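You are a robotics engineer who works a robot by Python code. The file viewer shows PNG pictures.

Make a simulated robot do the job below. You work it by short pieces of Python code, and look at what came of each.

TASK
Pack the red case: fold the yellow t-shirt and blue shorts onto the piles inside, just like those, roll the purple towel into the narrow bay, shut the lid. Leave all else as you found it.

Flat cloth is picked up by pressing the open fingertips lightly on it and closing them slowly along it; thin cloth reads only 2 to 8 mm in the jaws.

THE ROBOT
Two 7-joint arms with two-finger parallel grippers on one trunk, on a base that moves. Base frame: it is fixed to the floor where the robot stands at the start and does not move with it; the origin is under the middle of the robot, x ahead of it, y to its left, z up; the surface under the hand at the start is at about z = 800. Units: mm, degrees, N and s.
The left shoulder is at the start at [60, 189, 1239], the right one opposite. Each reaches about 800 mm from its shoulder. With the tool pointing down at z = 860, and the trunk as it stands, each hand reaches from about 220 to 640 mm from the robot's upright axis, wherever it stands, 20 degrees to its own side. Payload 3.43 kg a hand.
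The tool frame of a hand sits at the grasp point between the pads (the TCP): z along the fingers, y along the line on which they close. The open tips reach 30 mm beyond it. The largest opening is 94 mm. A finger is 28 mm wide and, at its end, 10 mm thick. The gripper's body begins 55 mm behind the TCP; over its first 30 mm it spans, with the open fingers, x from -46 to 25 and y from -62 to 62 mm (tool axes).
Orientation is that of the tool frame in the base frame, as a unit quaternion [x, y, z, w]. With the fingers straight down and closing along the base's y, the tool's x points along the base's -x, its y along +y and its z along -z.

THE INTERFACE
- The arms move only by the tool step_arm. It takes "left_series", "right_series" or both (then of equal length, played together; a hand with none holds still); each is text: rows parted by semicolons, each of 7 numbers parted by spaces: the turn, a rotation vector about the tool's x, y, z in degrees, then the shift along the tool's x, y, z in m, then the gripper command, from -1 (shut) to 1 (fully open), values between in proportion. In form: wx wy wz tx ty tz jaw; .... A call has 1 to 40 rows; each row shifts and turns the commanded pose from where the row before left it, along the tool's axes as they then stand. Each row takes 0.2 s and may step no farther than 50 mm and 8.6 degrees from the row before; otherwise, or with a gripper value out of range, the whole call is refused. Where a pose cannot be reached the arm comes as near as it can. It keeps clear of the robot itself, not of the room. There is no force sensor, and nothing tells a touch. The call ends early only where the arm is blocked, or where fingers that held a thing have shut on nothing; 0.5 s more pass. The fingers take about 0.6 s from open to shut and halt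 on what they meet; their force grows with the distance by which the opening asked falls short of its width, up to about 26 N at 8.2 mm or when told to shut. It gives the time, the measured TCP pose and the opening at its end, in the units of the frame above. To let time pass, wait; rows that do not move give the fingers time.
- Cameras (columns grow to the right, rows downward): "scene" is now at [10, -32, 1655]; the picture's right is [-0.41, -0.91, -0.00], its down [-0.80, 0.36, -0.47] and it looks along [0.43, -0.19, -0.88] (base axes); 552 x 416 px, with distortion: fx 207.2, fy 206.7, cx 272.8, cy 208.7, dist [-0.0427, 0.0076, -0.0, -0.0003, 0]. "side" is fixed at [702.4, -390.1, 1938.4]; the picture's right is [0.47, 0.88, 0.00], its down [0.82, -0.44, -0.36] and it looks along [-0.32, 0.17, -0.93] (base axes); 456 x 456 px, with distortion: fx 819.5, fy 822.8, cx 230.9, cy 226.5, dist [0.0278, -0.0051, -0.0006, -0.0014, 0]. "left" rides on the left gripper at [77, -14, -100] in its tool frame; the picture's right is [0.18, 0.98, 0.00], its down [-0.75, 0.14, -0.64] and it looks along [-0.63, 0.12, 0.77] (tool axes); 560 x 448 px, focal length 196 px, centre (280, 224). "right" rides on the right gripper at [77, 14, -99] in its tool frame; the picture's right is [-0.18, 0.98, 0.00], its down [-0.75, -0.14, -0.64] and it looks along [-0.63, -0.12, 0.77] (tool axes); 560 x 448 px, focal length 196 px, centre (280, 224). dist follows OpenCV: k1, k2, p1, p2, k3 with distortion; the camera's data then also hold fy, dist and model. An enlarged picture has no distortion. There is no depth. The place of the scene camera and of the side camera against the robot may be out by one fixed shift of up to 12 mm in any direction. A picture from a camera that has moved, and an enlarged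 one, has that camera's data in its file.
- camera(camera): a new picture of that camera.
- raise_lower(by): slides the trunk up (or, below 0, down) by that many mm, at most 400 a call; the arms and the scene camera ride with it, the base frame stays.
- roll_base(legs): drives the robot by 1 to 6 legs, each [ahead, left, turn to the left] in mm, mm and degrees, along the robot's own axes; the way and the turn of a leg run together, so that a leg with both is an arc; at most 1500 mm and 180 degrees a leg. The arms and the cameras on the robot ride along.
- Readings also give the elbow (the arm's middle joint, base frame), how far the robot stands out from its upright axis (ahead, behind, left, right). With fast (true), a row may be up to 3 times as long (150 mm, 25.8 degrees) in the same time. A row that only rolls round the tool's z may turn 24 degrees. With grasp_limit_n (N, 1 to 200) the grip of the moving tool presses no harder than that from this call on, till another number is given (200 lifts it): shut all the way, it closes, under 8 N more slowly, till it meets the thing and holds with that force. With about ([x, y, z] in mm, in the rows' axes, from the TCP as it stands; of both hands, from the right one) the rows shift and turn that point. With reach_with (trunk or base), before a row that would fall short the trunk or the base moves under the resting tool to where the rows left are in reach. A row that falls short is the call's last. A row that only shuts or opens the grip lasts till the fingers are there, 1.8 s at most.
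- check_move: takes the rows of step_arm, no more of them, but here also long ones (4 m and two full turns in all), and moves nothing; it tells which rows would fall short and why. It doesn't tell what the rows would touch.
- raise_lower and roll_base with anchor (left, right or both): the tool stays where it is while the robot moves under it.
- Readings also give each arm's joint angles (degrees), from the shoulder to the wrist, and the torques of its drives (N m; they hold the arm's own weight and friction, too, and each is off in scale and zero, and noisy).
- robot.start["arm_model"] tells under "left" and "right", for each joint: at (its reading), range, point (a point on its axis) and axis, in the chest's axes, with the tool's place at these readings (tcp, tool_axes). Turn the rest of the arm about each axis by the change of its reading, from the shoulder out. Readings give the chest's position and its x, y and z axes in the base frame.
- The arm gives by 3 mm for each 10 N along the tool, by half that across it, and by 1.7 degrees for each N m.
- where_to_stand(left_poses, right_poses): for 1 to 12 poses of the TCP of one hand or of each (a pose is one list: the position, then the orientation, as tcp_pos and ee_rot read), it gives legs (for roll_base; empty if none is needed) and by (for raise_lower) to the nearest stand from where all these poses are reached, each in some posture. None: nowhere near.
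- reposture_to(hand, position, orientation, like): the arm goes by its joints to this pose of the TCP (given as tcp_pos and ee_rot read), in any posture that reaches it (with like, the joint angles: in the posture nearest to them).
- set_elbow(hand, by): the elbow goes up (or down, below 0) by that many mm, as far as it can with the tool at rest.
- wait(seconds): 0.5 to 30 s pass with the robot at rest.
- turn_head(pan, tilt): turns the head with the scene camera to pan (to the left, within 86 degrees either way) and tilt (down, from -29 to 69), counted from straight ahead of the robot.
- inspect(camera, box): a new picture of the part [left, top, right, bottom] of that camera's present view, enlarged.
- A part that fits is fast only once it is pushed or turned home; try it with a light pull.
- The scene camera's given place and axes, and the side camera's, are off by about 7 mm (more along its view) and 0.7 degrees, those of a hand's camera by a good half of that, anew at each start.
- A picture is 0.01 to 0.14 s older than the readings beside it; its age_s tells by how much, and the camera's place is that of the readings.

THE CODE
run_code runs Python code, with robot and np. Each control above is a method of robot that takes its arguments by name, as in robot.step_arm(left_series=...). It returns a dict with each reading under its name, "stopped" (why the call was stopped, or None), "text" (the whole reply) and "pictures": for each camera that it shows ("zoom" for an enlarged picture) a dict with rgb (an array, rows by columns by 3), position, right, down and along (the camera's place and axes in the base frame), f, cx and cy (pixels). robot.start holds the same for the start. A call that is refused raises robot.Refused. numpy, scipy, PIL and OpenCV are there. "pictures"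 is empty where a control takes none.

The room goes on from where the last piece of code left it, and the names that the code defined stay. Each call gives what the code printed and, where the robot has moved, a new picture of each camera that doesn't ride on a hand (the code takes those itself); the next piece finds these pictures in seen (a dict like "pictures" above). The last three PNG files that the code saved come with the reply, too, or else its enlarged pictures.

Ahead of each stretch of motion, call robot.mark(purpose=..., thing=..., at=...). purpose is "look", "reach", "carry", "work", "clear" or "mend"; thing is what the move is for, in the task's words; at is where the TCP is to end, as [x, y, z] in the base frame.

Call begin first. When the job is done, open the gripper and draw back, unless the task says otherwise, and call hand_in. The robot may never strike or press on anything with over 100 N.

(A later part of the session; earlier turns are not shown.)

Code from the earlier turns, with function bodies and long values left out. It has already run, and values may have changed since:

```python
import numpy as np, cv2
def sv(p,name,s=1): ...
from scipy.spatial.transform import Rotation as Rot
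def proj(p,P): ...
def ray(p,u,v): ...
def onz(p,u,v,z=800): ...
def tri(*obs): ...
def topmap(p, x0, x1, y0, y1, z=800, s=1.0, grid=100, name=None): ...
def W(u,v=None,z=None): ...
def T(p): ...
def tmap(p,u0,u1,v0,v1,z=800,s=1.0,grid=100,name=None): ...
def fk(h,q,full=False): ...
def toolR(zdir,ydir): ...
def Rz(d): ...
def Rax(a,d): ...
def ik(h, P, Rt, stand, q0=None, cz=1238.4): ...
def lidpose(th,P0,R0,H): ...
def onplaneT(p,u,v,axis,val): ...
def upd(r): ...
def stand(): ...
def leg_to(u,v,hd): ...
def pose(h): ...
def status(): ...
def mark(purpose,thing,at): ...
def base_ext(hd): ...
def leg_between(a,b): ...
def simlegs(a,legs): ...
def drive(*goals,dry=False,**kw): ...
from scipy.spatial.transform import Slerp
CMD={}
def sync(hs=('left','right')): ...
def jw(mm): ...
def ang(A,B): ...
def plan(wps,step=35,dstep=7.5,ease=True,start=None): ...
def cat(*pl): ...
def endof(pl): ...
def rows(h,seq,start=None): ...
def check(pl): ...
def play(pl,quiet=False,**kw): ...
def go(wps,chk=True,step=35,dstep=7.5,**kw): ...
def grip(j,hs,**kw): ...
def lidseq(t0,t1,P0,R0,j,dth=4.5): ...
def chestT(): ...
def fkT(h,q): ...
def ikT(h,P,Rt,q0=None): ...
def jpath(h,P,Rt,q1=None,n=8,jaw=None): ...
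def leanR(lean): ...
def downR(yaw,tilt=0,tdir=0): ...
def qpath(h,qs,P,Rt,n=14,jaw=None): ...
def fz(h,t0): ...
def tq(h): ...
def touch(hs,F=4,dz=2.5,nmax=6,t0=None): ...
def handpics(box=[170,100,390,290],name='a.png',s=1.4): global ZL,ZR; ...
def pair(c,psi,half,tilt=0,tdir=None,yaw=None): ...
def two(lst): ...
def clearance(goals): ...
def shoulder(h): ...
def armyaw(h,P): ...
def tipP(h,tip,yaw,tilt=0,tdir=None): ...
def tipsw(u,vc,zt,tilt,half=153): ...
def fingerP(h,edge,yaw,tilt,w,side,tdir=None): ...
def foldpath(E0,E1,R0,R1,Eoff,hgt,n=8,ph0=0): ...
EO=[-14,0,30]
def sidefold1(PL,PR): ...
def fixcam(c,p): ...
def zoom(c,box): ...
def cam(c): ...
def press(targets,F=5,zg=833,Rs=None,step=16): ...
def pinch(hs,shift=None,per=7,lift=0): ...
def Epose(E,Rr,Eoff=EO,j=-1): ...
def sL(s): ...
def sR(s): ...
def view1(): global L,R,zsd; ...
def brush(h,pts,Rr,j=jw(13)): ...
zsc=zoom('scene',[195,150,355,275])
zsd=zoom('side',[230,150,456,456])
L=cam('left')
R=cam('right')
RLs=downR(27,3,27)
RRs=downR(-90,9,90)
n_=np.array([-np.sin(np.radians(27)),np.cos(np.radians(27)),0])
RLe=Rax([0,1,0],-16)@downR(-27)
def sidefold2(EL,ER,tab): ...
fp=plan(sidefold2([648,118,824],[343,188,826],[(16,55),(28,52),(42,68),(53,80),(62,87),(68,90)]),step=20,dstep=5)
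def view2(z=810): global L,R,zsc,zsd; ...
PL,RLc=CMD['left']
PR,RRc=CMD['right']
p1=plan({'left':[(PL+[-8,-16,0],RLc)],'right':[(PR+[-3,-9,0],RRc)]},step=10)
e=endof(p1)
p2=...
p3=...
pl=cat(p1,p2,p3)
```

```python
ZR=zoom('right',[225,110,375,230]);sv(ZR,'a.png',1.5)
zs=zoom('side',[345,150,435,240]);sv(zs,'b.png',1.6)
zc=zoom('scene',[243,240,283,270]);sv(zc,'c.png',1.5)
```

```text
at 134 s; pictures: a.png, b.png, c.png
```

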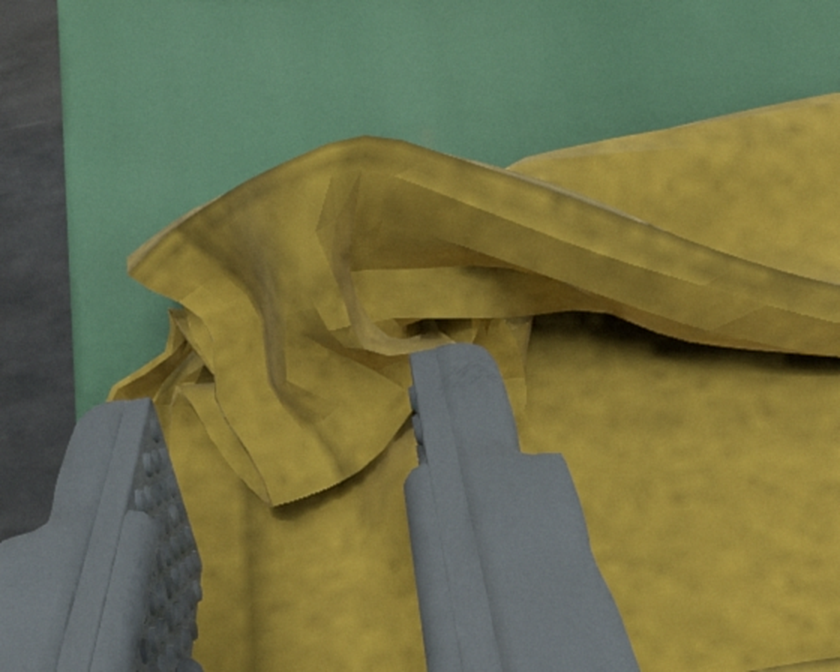

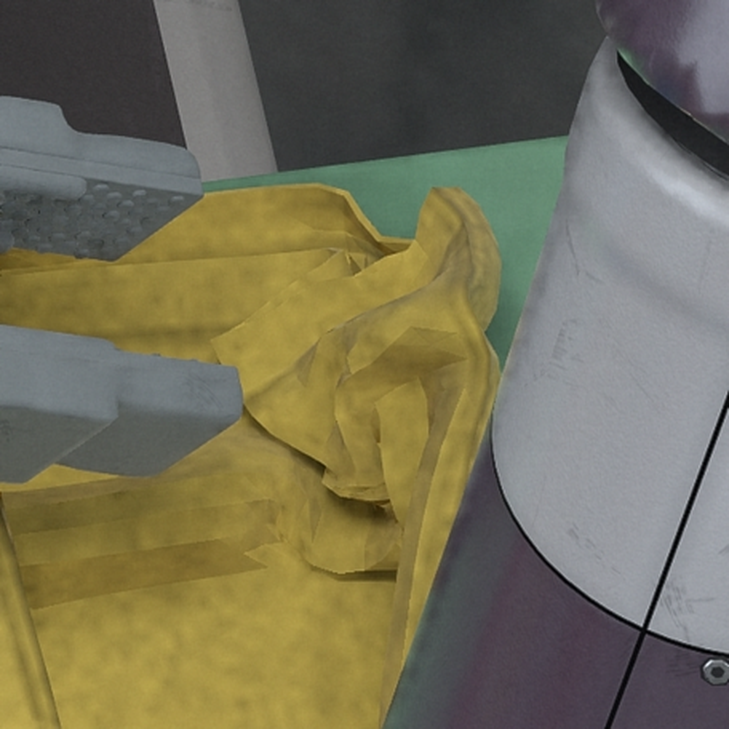

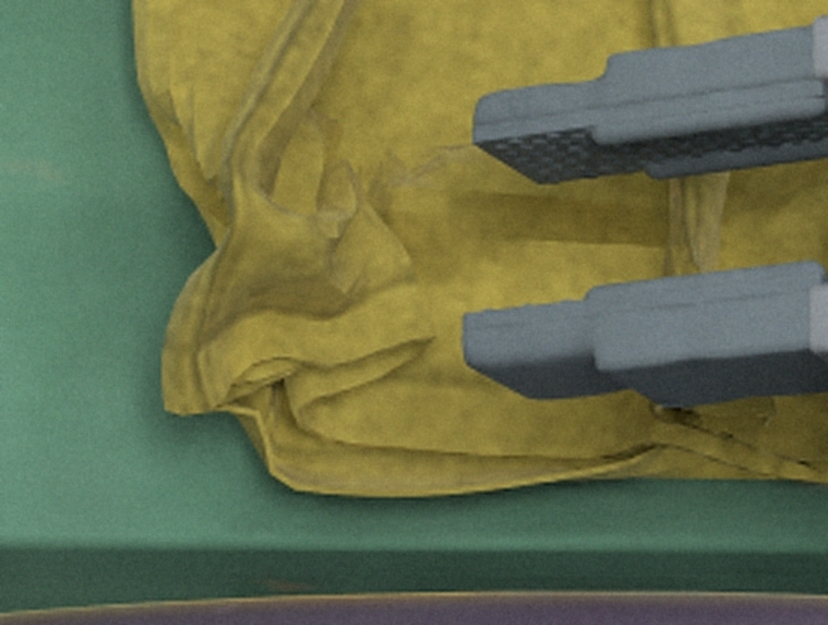

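```python
RLx=downR(-90);RRx=downR(90)
pre=plan({'left':[([600,130,900],downR(-40,10,-20),jw(34)),([500,195,915],downR(-62,3,-15),jw(36)),([390,205,900],downR(-82),jw(38)),([345,198,870],RLx,jw(38))],
          'right':[([342,70,890],downR(-65,35,45),jw(34)),([345,50,900],downR(-15,18,27),jw(36)),([345,50,890],downR(40,6,27),jw(38)),([345,56,870],RRx,jw(38))]},step=42,dstep=8.4)
def crossfold(PL,PR,u1,tilt=14,hgt=135,vL=None,vR=None):
    out={}
    for h,P,yaw,vv in(('left',PL,-90,vL),('right',PR,90,vR)):
        E0=P+[0,0,-28];E1=np.array([u1,P[1] if vv is None else vv,828]);out[h]=[]
        for s in np.linspace(0,1,9)[1:]:
            f=(1-np.cos(np.pi*s))/2;E=E0+(E1-E0)*f+[0,0,hgt*np.sin(np.pi*s)]
            out[h].append((*tipP(h,E,yaw,tilt*f**2),-1))
    return out
PL=np.array([345,198,833.]);PR=np.array([345,56,836.]);st={'left':(PL,RLx,-1),'right':(PR,RRx,-1)}
dn=plan({h:[st[h]] for h in st},step=12,start=endof(pre));fp=plan(crossfold(PL,PR,672),step=24,start=st)
if check(pre) and check(cat(pre,dn,fp)):
    mark('reach','yellow t-shirt',PL);play(pre);view2()
```

```text
27 rows: every row is in reach
53 rows: every row is in reach
left at [346.  198.4 869.9] err [ 1.   0.4 -0.1] ang 0.3 w 38.6 q [-26.2, 69.0, -9.9, 137.4, 0.7, -16.5, -64.9] t 139.7
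right at [344.8  56.5 869.7] err [-0.2  0.5 -0.3] ang 0.0 w 38.0 q [-27.9, 24.6, 65.2, 90.1, -23.4, 0.0, -38.3] t 139.7
at 140 s; pictures: scene, side, a.png, b.png
```

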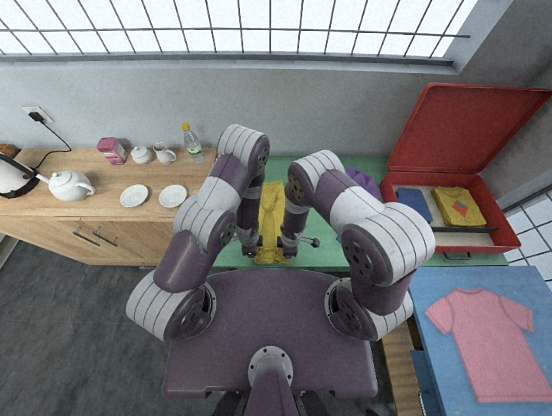

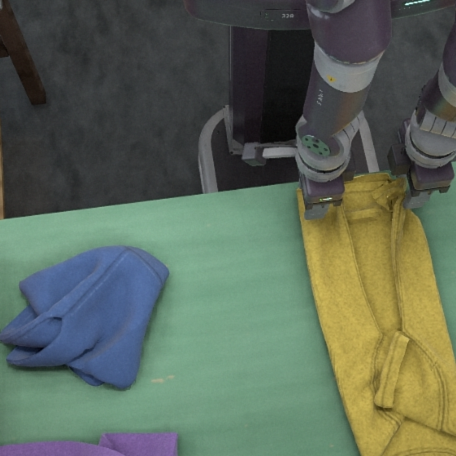

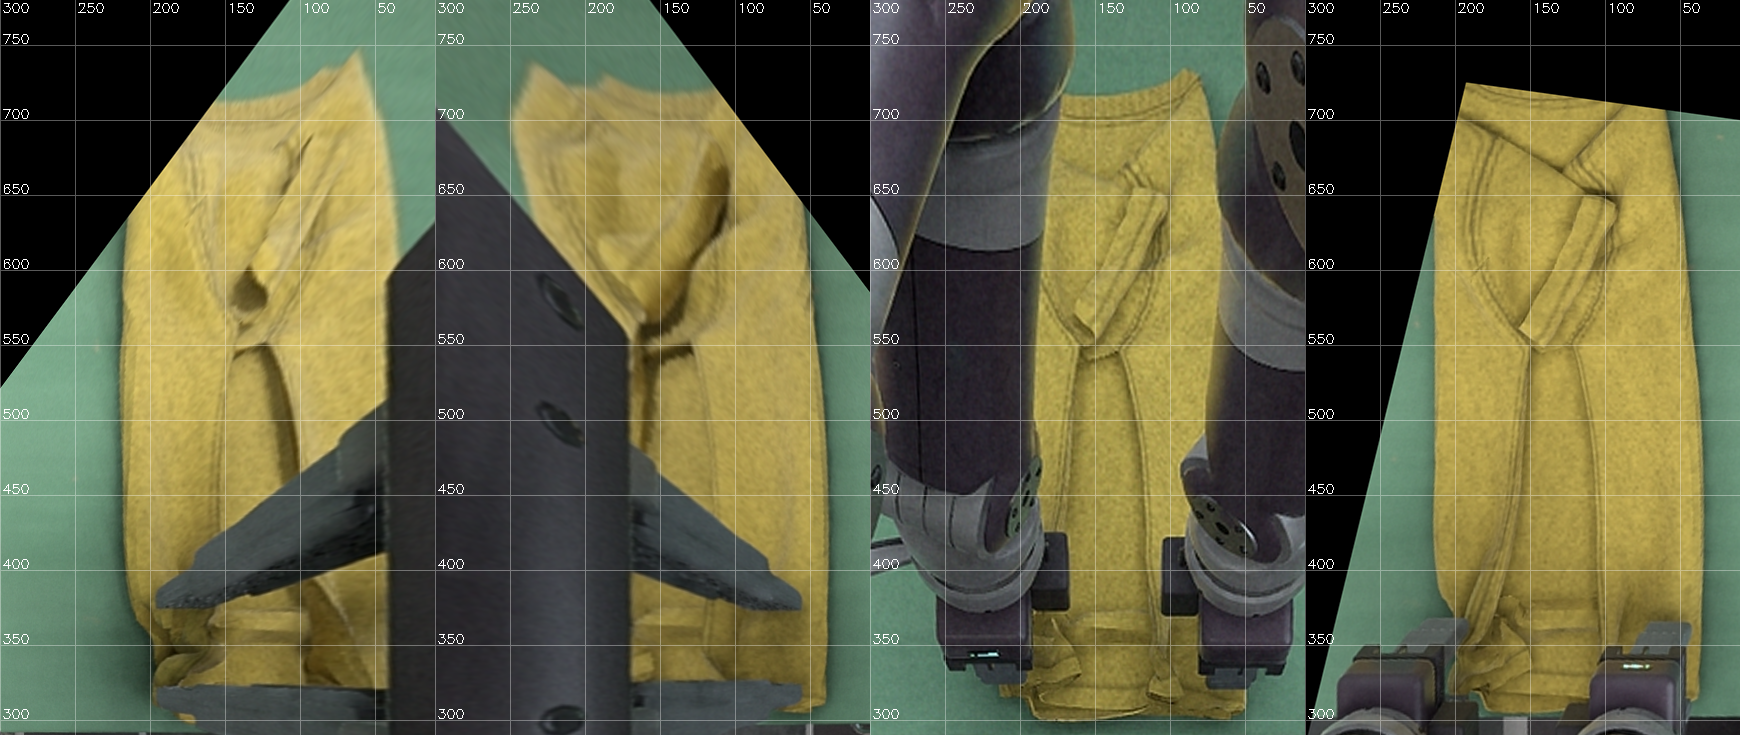

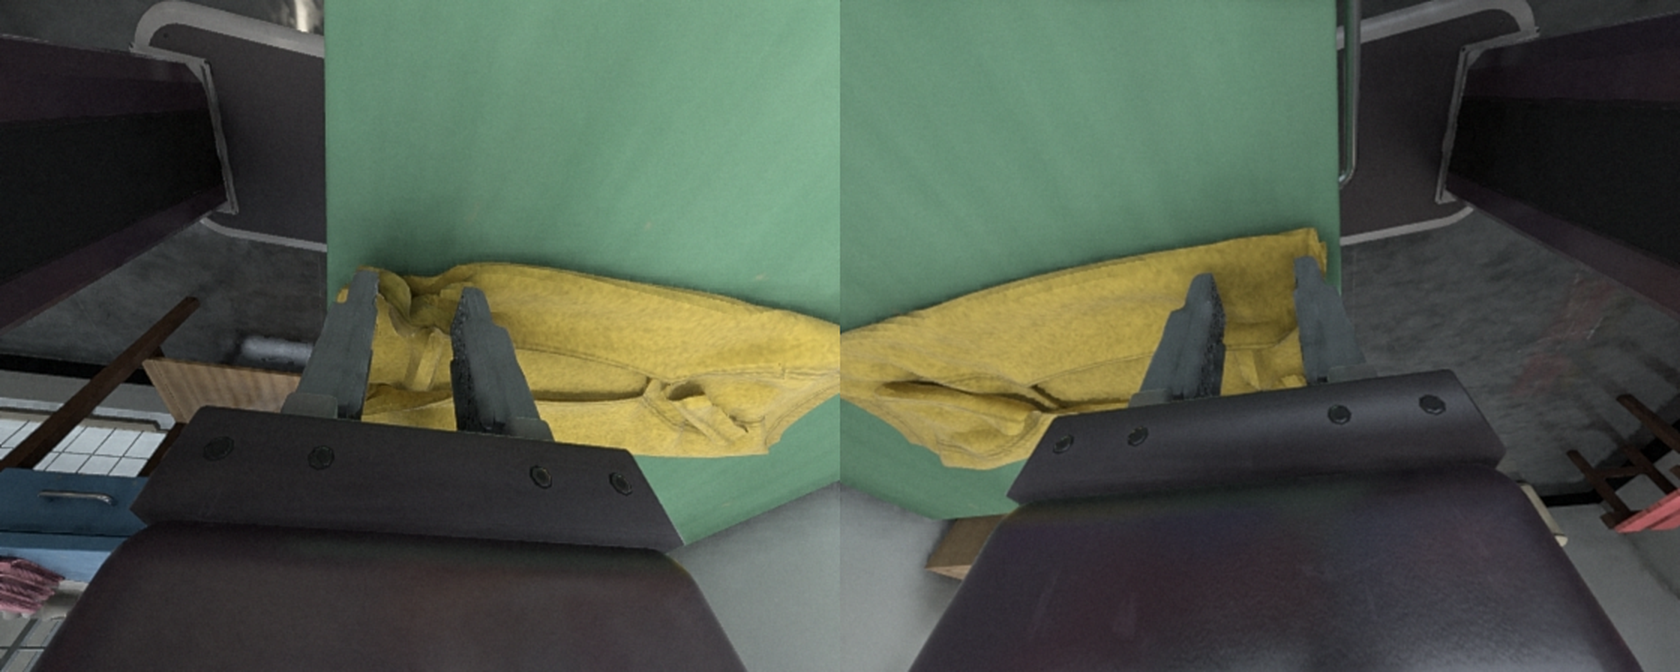

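```python
mark('reach','yellow t-shirt',[341,187,833])
press({'left':(341,187),'right':(339,52)},zg={'left':833,'right':834},step=14)
pinch(['left','right'],shift={'left':[10,0,0],'right':[10,0,0]})
handpics()
zs=zoom('side',[280,150,456,260]);sv(zs,'b.png',1.8)
```

```text
{'left': 'cmd 833.0 err 2.5 F 5.5', 'right': 'cmd 834.0 err 2.4 F 11.4'}
left at [349.6 187.5 835.9] err [-1.4  0.5  2.9] ang 0.3 w 6.9 q [-27.6, 74.9, -9.0, 130.6, -0.5, -16.4, -62.3] t 142.6
right at [346.2  51.9 836.4] err [-2.8 -0.1  2.4] ang 0.2 w 5.0 q [-26.7, 29.6, 70.4, 80.5, -23.8, -0.2, -38.9] t 142.6
at 143 s; pictures: scene, side, a.png, b.png
```

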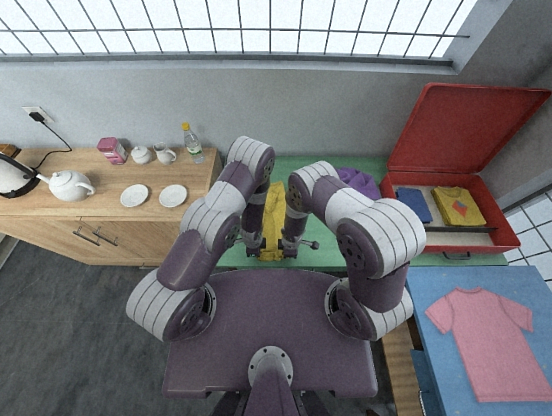

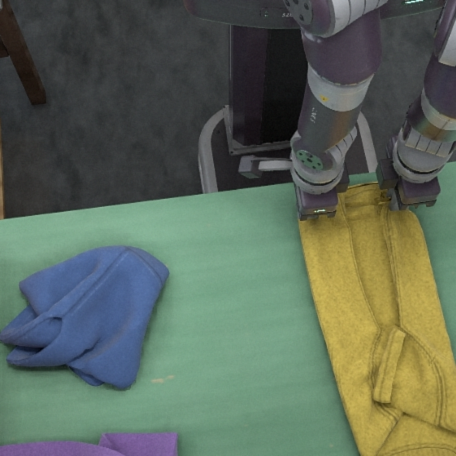

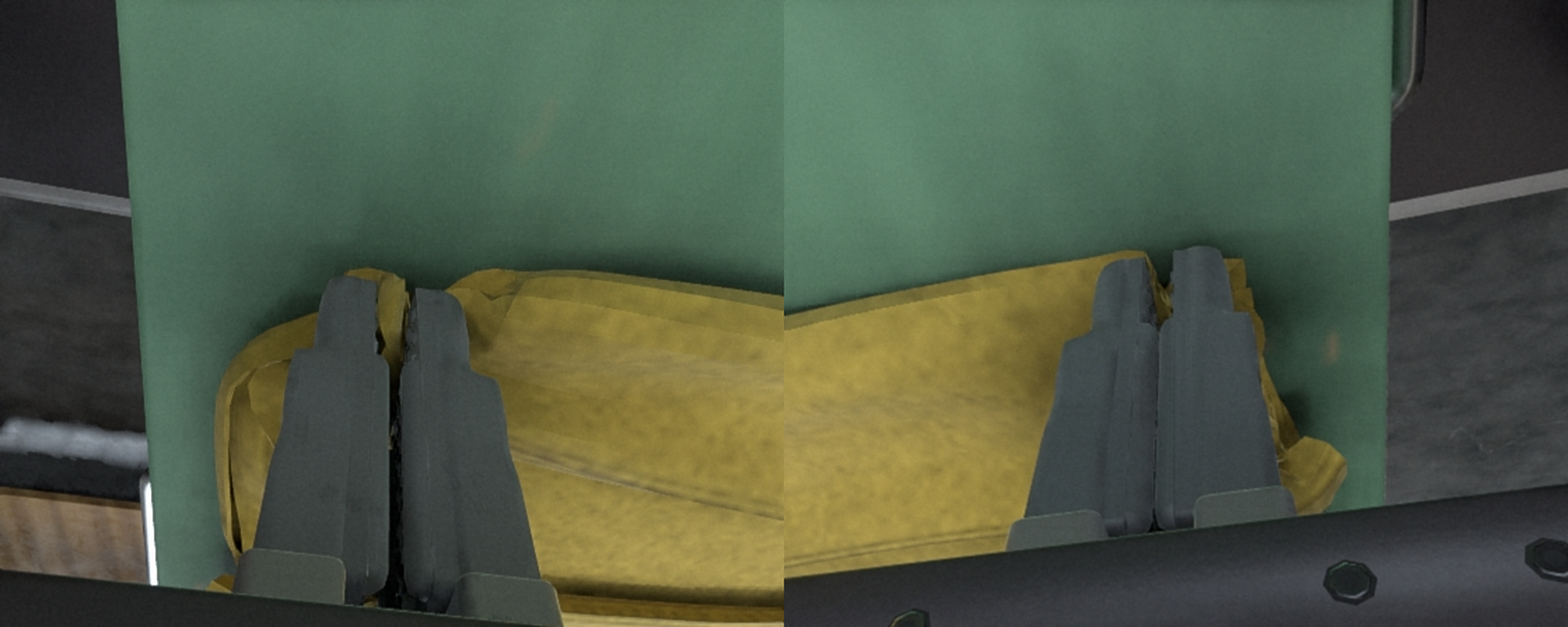

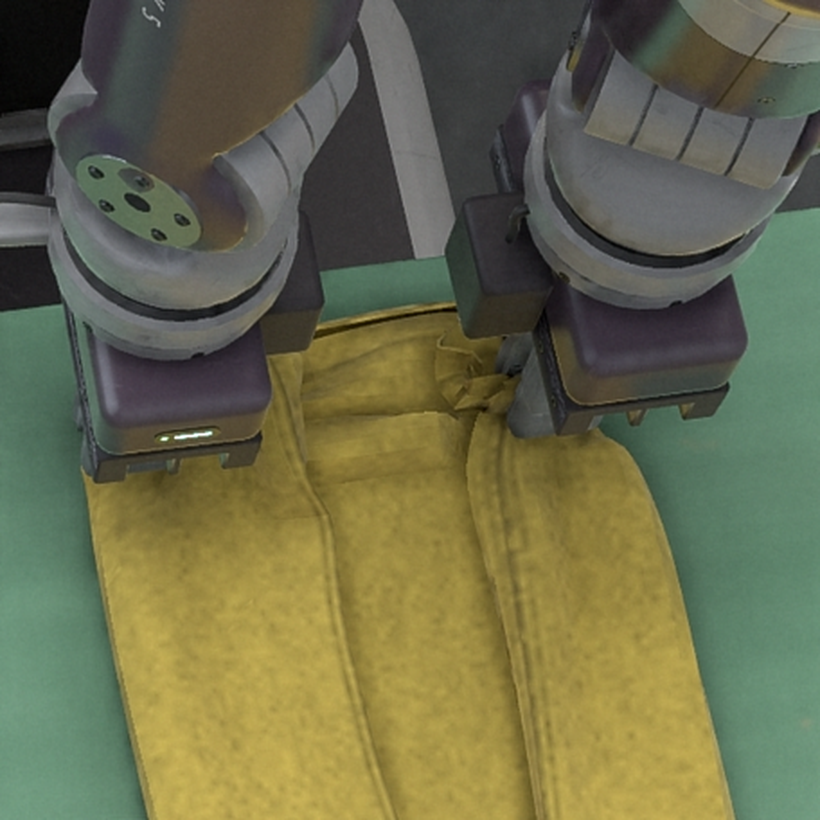

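```python
fp=plan(crossfold(CMD['left'][0],CMD['right'][0],652,12,122,200,60),step=22)
if check(fp):
    mark('work','yellow t-shirt',fp['left'][-1][0]);play(fp);view2()
```

```text
21 rows: every row is in reach
left at [646.  201.9 857.2] err [ 0.1  0.7 -0.1] ang 0.3 w 4.6 q [-12.2, 87.8, -17.6, 75.3, -0.8, 22.7, -77.7] t 147.4
right at [645.4  58.8 857.6] err [-0.5  0.2  0.3] ang 0.2 w 5.0 q [-13.0, 81.9, -6.4, 70.2, -0.6, 22.1, -76.0] t 147.4
at 148 s; pictures: scene, side, a.png, b.png
```

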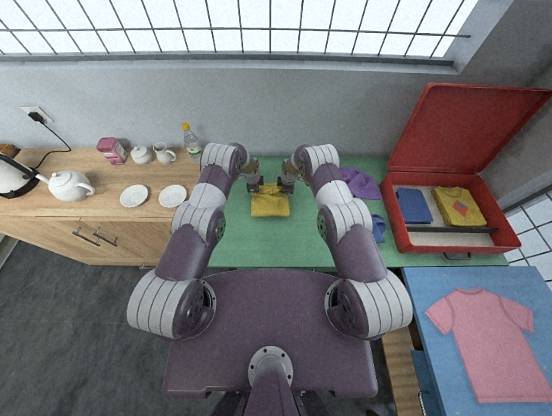

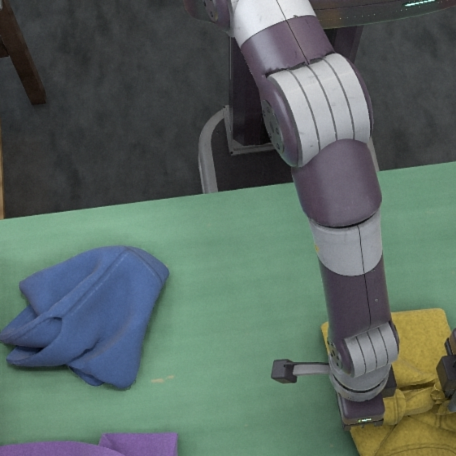

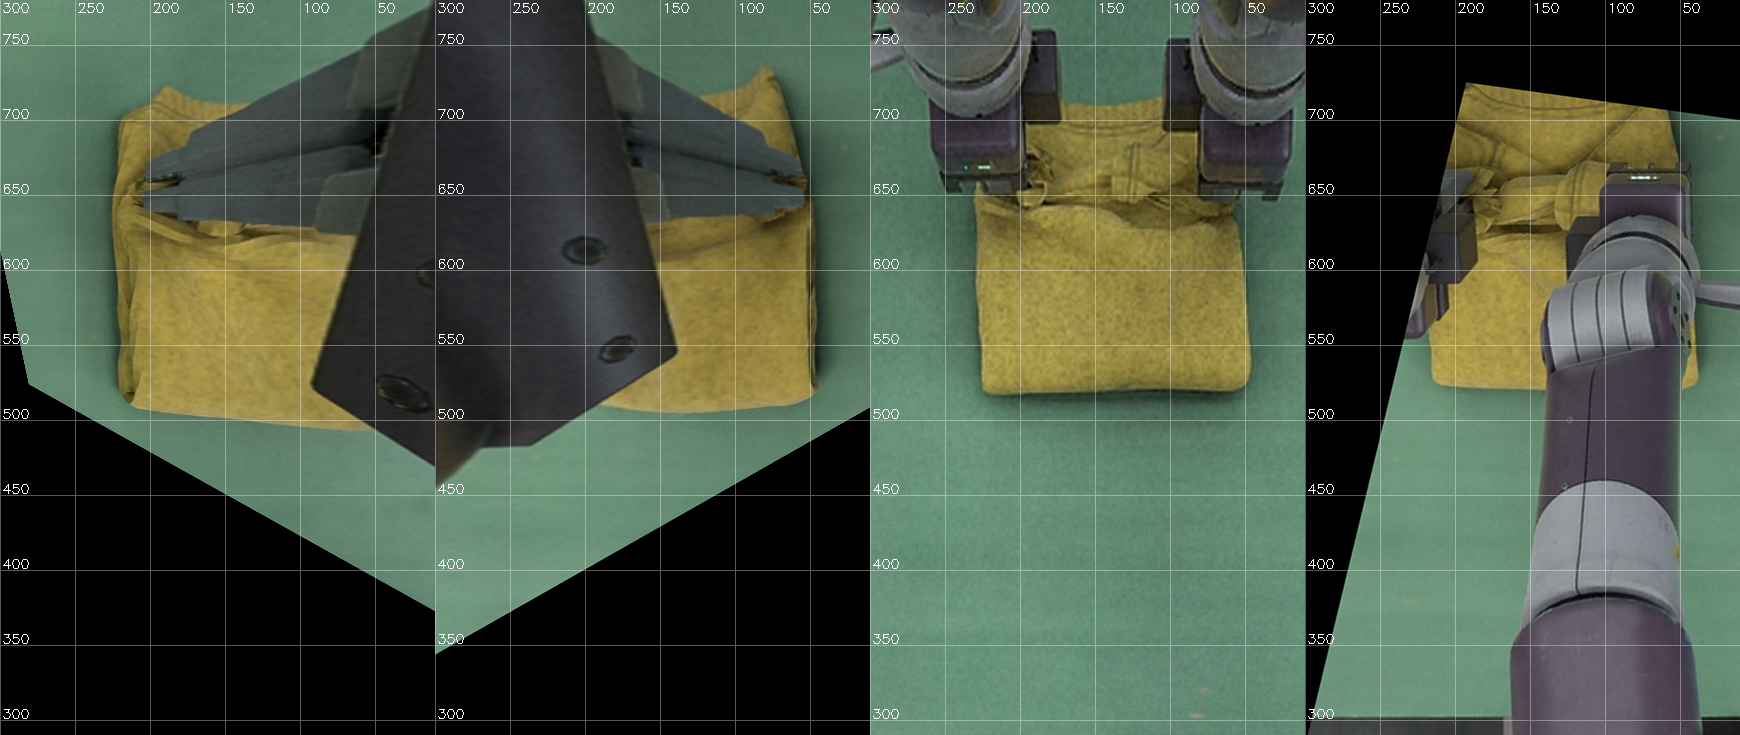

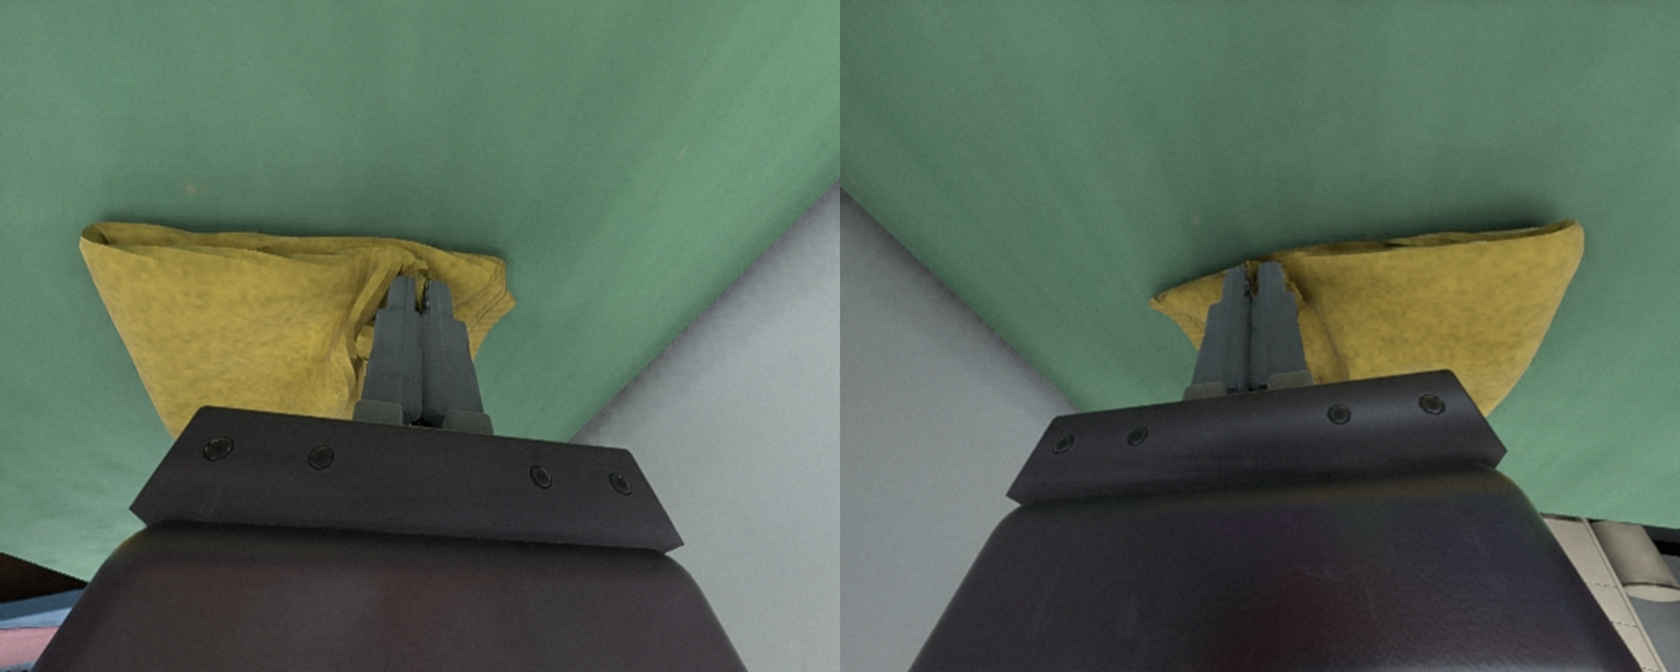

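```python
mark('clear','yellow t-shirt',CMD['left'][0]+[0,0,25])
pl={h:[(CMD[h][0]+[3,0,2],CMD[h][1],jw(20)),(CMD[h][0]+[4,0,8],CMD[h][1],jw(40)),(CMD[h][0]+[0,0,22],CMD[h][1],jw(58))] for h in('left','right')}
play(pl);handpics([130,110,430,290],'c.png',1.5)
zc=zoom('scene',[243,175,298,222]);sv(zc,'a.png',1.6)
zs=zoom('side',[316,300,456,456]);sv(zs,'b.png',1.6)
```

```text
left at [646.1 201.5 879. ] err [ 0.2  0.3 -0.3] ang 0.3 w 57.8 q [-12.2, 84.2, -17.6, 78.4, -1.0, 22.8, -77.5] t 148.6
right at [645.3  59.  879.7] err [-0.6  0.4  0.4] ang 0.2 w 58.4 q [-13.0, 78.4, -6.3, 72.9, -0.4, 23.1, -76.2] t 148.6
at 149 s; pictures: scene, side, c.png, a.png, b.png
```

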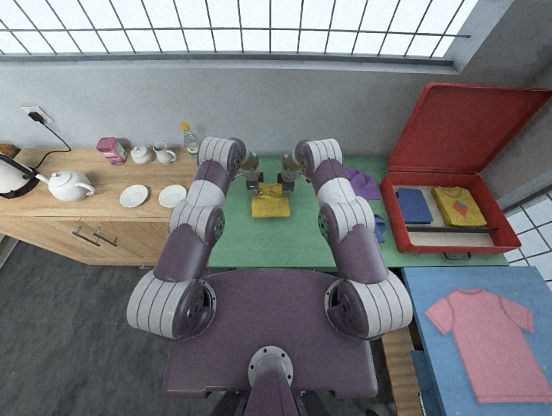

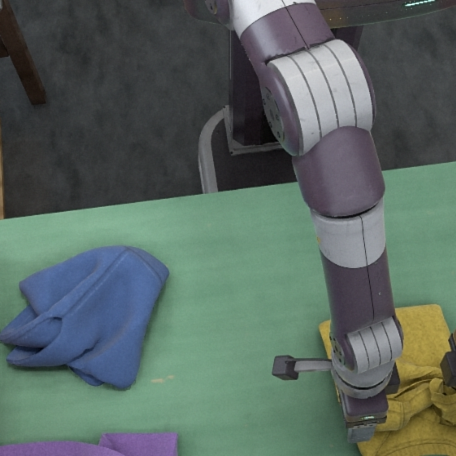

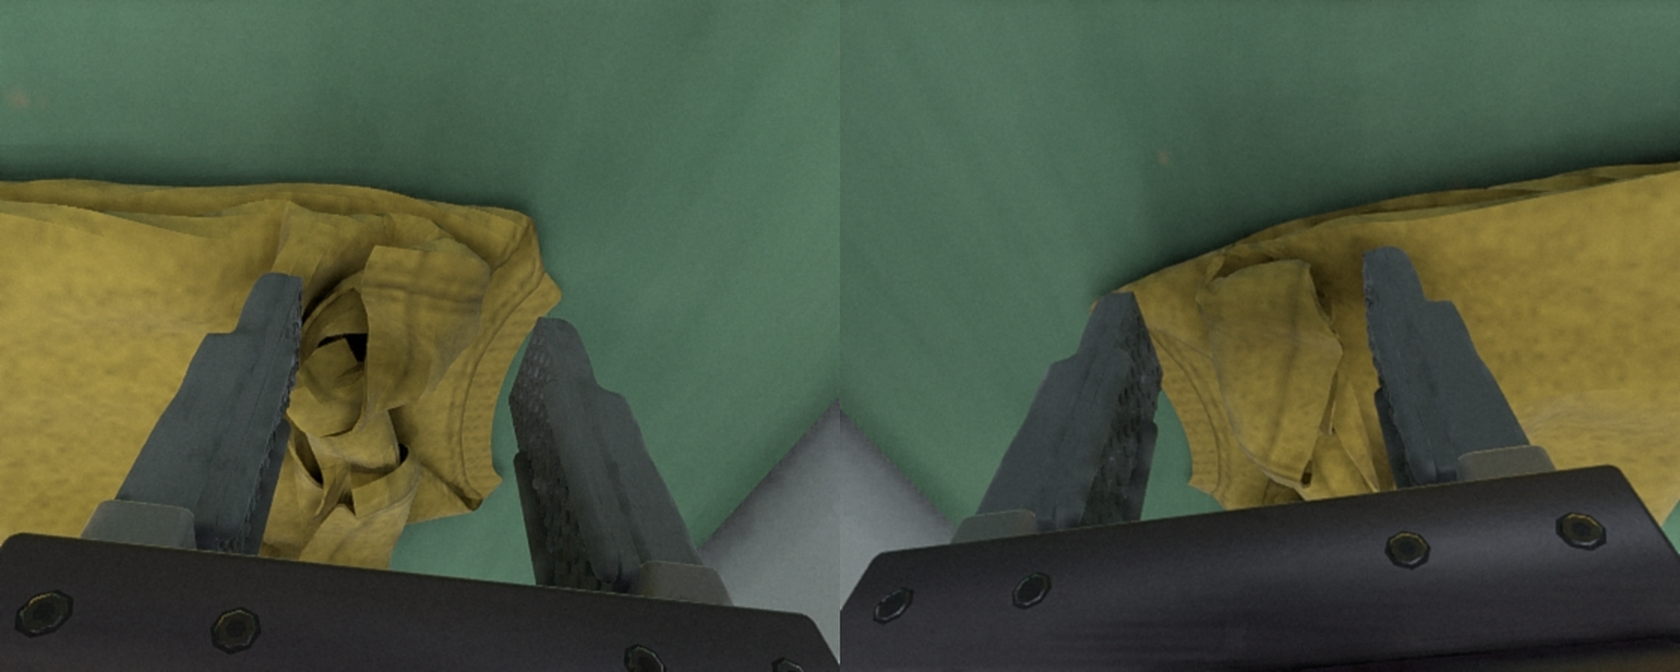

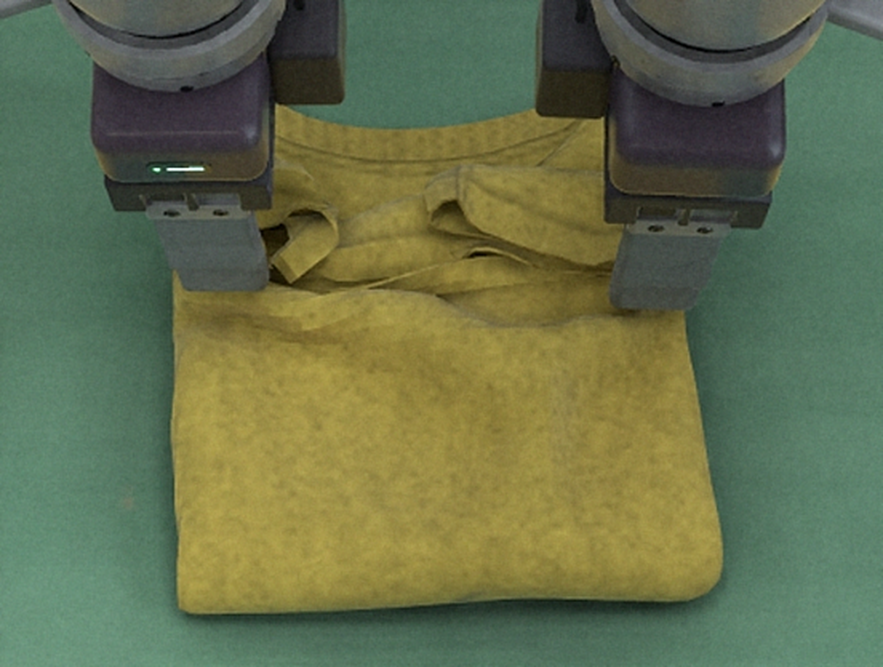

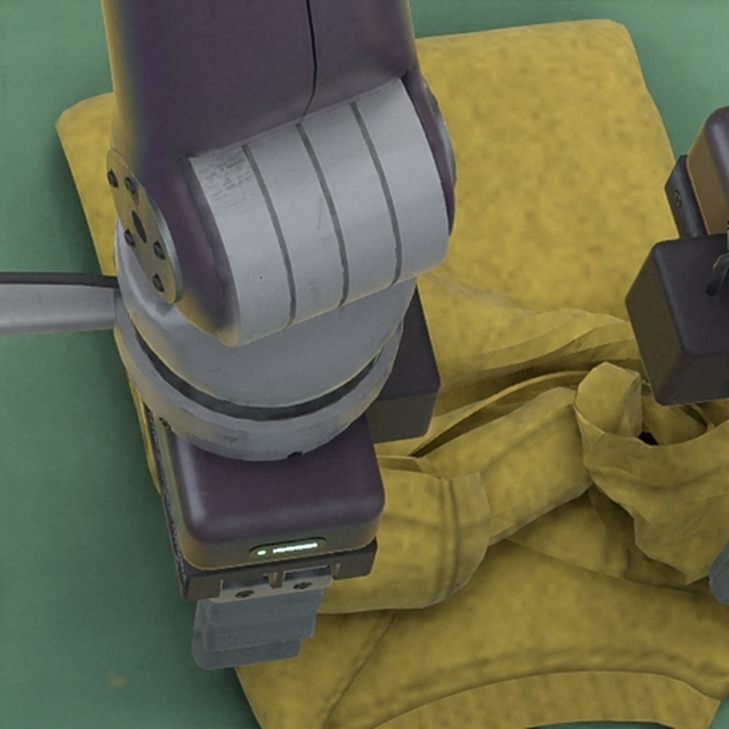

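```python
zb={'left':823,'right':825};vb={'left':196,'right':64};sd={'left':-1,'right':1};yw={'left':-90,'right':90}
def bp(h,u,dz,tilt): return fingerP(h,[u,vb[h],zb[h]+dz],yw[h],tilt,58,sd[h])
p1=plan({h:[bp(h,610,16,14),bp(h,608,0,14)] for h in zb},step=18)
p2=plan({h:[bp(h,650,0,20),bp(h,700,-1,28),bp(h,722,3,31),bp(h,730,35,32)] for h in zb},step=15,start=endof(p1))
if check(cat(p1,p2)):
    mark('mend','yellow t-shirt',p2['left'][-1][0]);play(cat(p1,p2))
    zc=zoom('scene',[243,170,298,222]);sv(zc,'a.png',1.6)
    L=cam('left');R=cam('right');sv(np.hstack([L['rgb'],R['rgb']]),'b.png',1.5)
```

```text
15 rows: every row is in reach
left at [740.2 199.9 897.8] err [ 1.1  0.2 -0.7] ang 0.3 w 57.8 q [-10.5, 89.5, -17.2, 65.8, 0.8, 9.9, -80.7] t 152.5
right at [739.   60.3 900.3] err [-0.2  0.5 -0.2] ang 0.3 w 58.4 q [-11.1, 83.8, -7.0, 61.4, -0.1, 9.9, -78.4] t 152.5
at 153 s; pictures: scene, side, a.png, b.png
```

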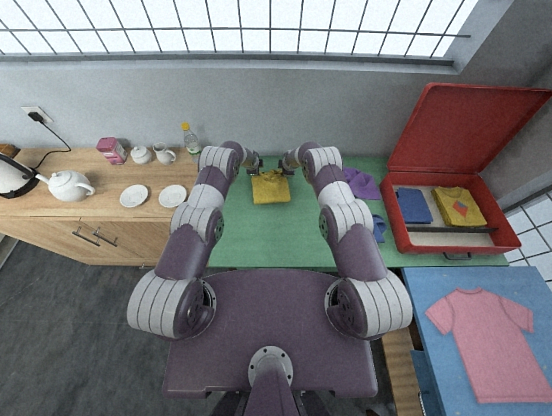

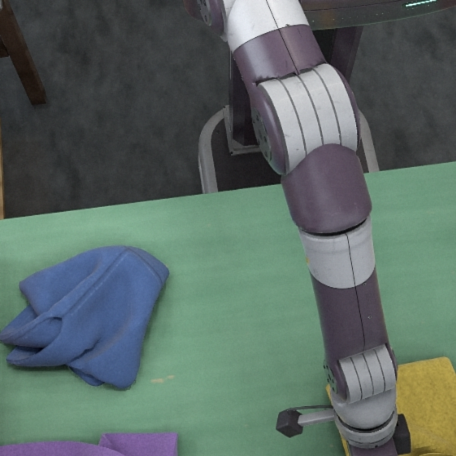

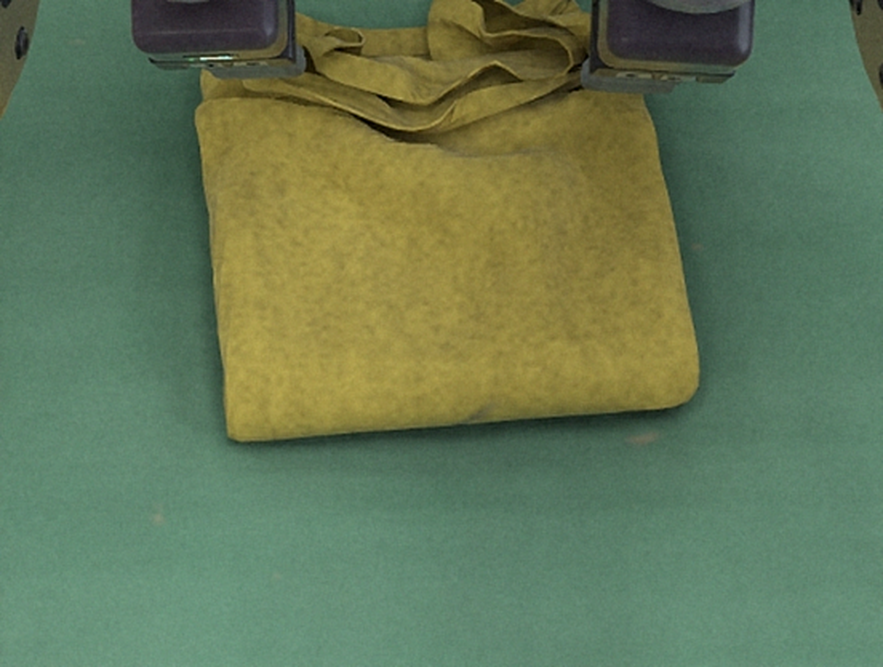

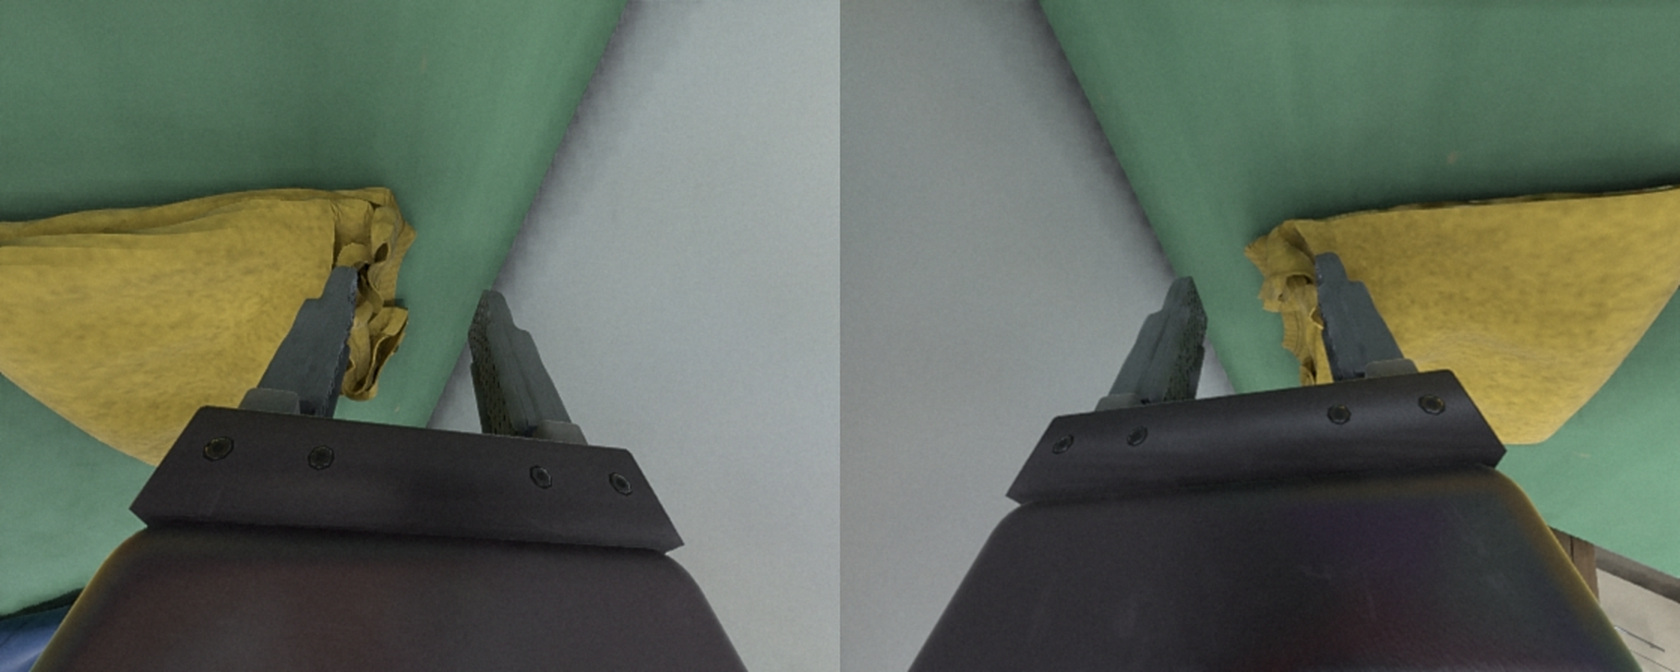

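```python
handpics([170,110,350,290],'c.png',1.5)
zc=zoom('scene',[245,160,297,208]);sv(zc,'a.png',1.8)
ims=[tmap(p,540,860,0,280,z=820,s=2,grid=50) for p in (L,R,zc)];sv(np.hstack(ims),'b.png')
```

```text
at 153 s; pictures: c.png, a.png, b.png
```

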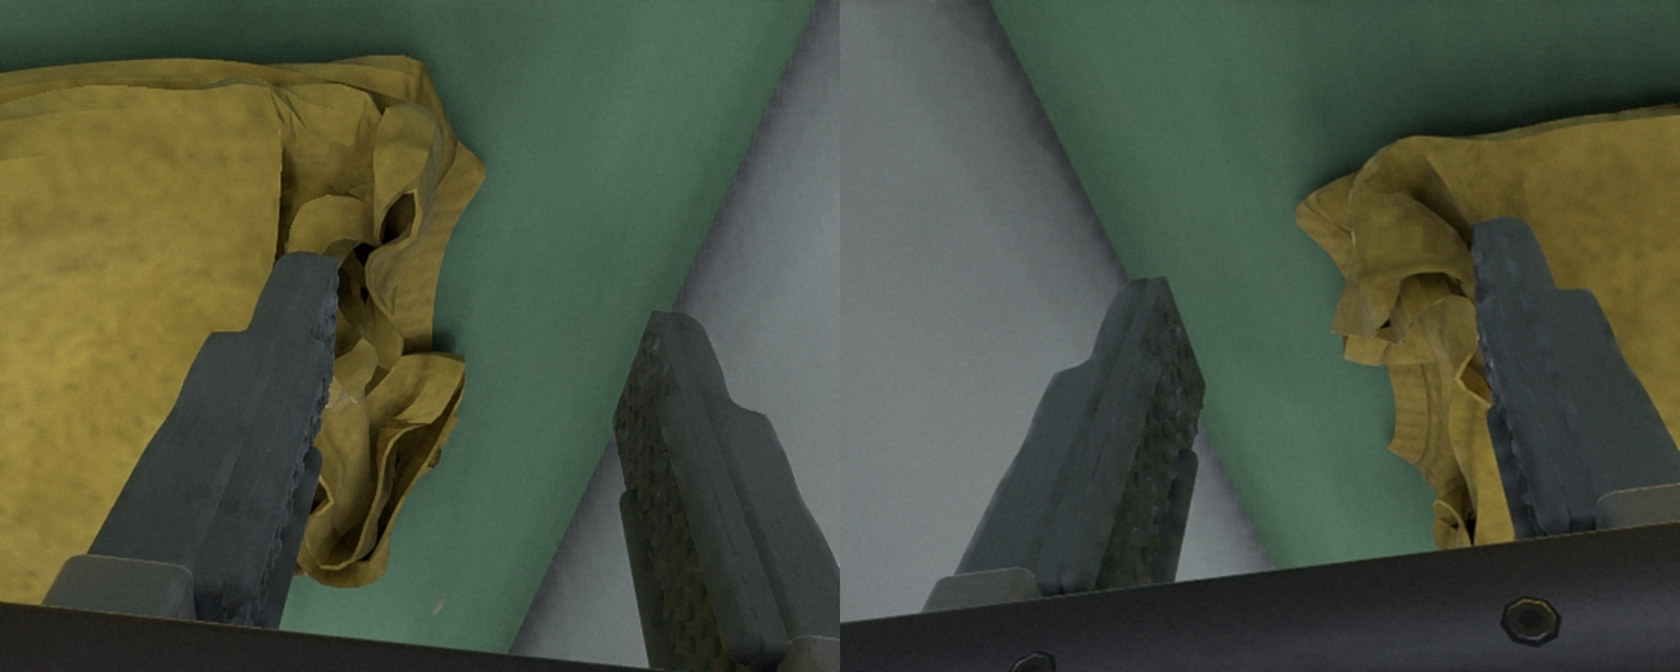

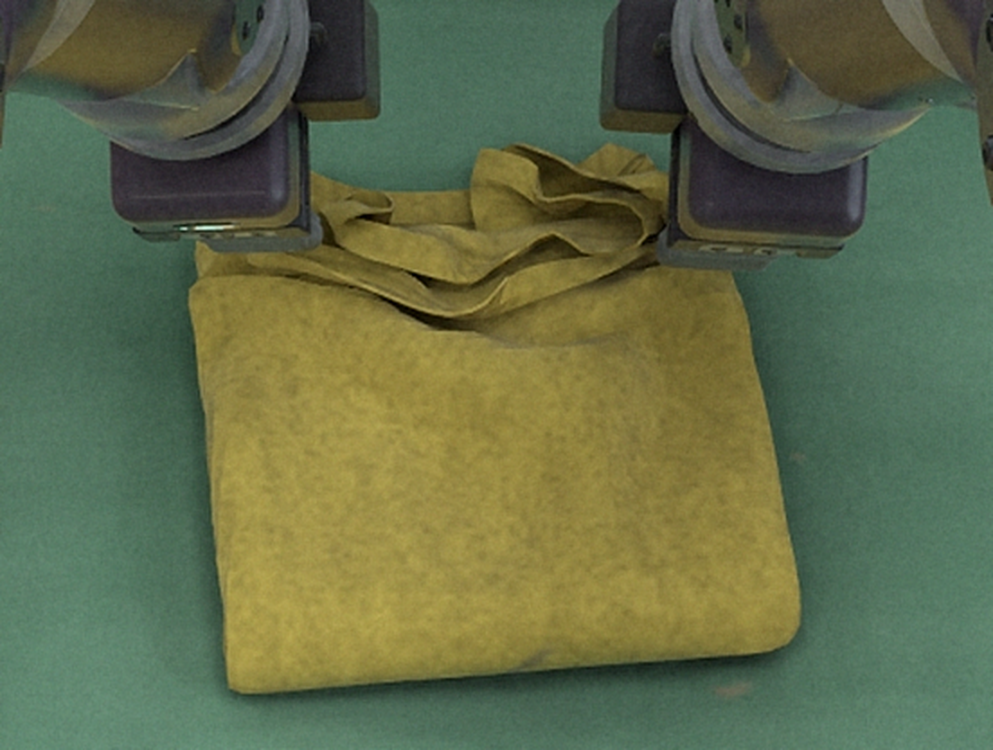

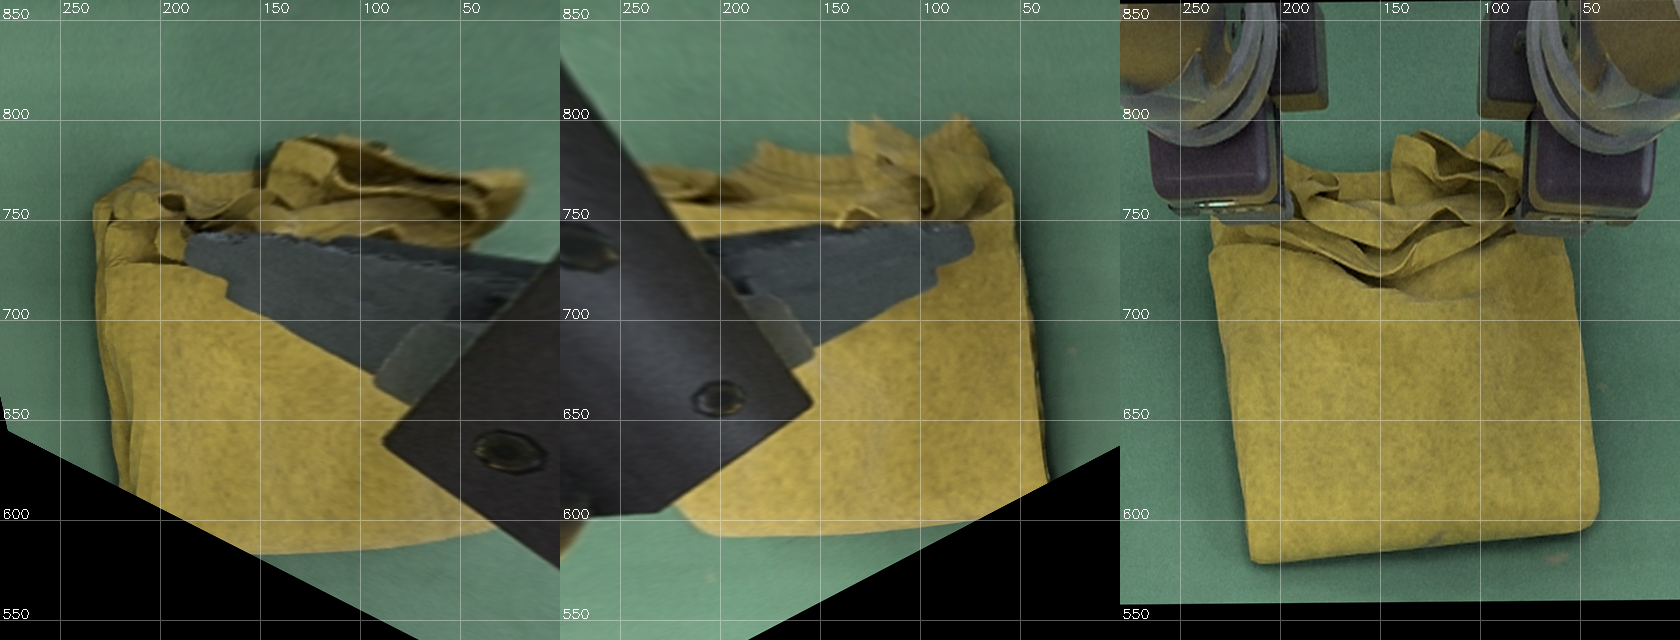

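```python
RRh=downR(6,18,6)
hR=np.array([626,119,0.])
def tipR(u,v,z,Rr,j=None): return (np.array([u,v,z],float)-30*Rr[:,2],Rr,j)
pl=plan({'left':[([720,260,930],downR(-115,25,-5),jw(60)),([620,300,935],downR(-150,5,0),jw(66)),([610,290,930],downR(-180,3,0),jw(70))],
         'right':[([690,70,905],downR(60,24,12),jw(70)),tipR(635,112,868,downR(20,19,10),jw(86)),tipR(631,119,845,RRh,jw(86))]},step=35,dstep=8.3)
if check(pl):
    mark('mend','yellow t-shirt',[620,119,845]);play(pl)
    P=tipR(631,119,0,RRh)[0]
    press({'right':P[:2]},zg=845,F=6)
    zs=zoom('side',[296,296,456,456]);sv(zs,'b.png',1.6);R=cam('right');L=cam('left');sv(np.hstack([L['rgb'],R['rgb']]),'a.png',1.5)
```

```text
14 rows: left hand would fall short: row 14 (row 14: joint 7 at its end (1 is at the shoulder); short by 1.0 mm and 3.0 degrees; no clear posture reaches the last pose from here; it does with the base 100.0 mm ahead and 0.0 to the left; it does with the tool turned by [14.0, -5.0, 1.0] degrees about the base axes; with reach_with the robot looks for a place from which the rows are in reach)
at 153 s; pictures: scene, side
```

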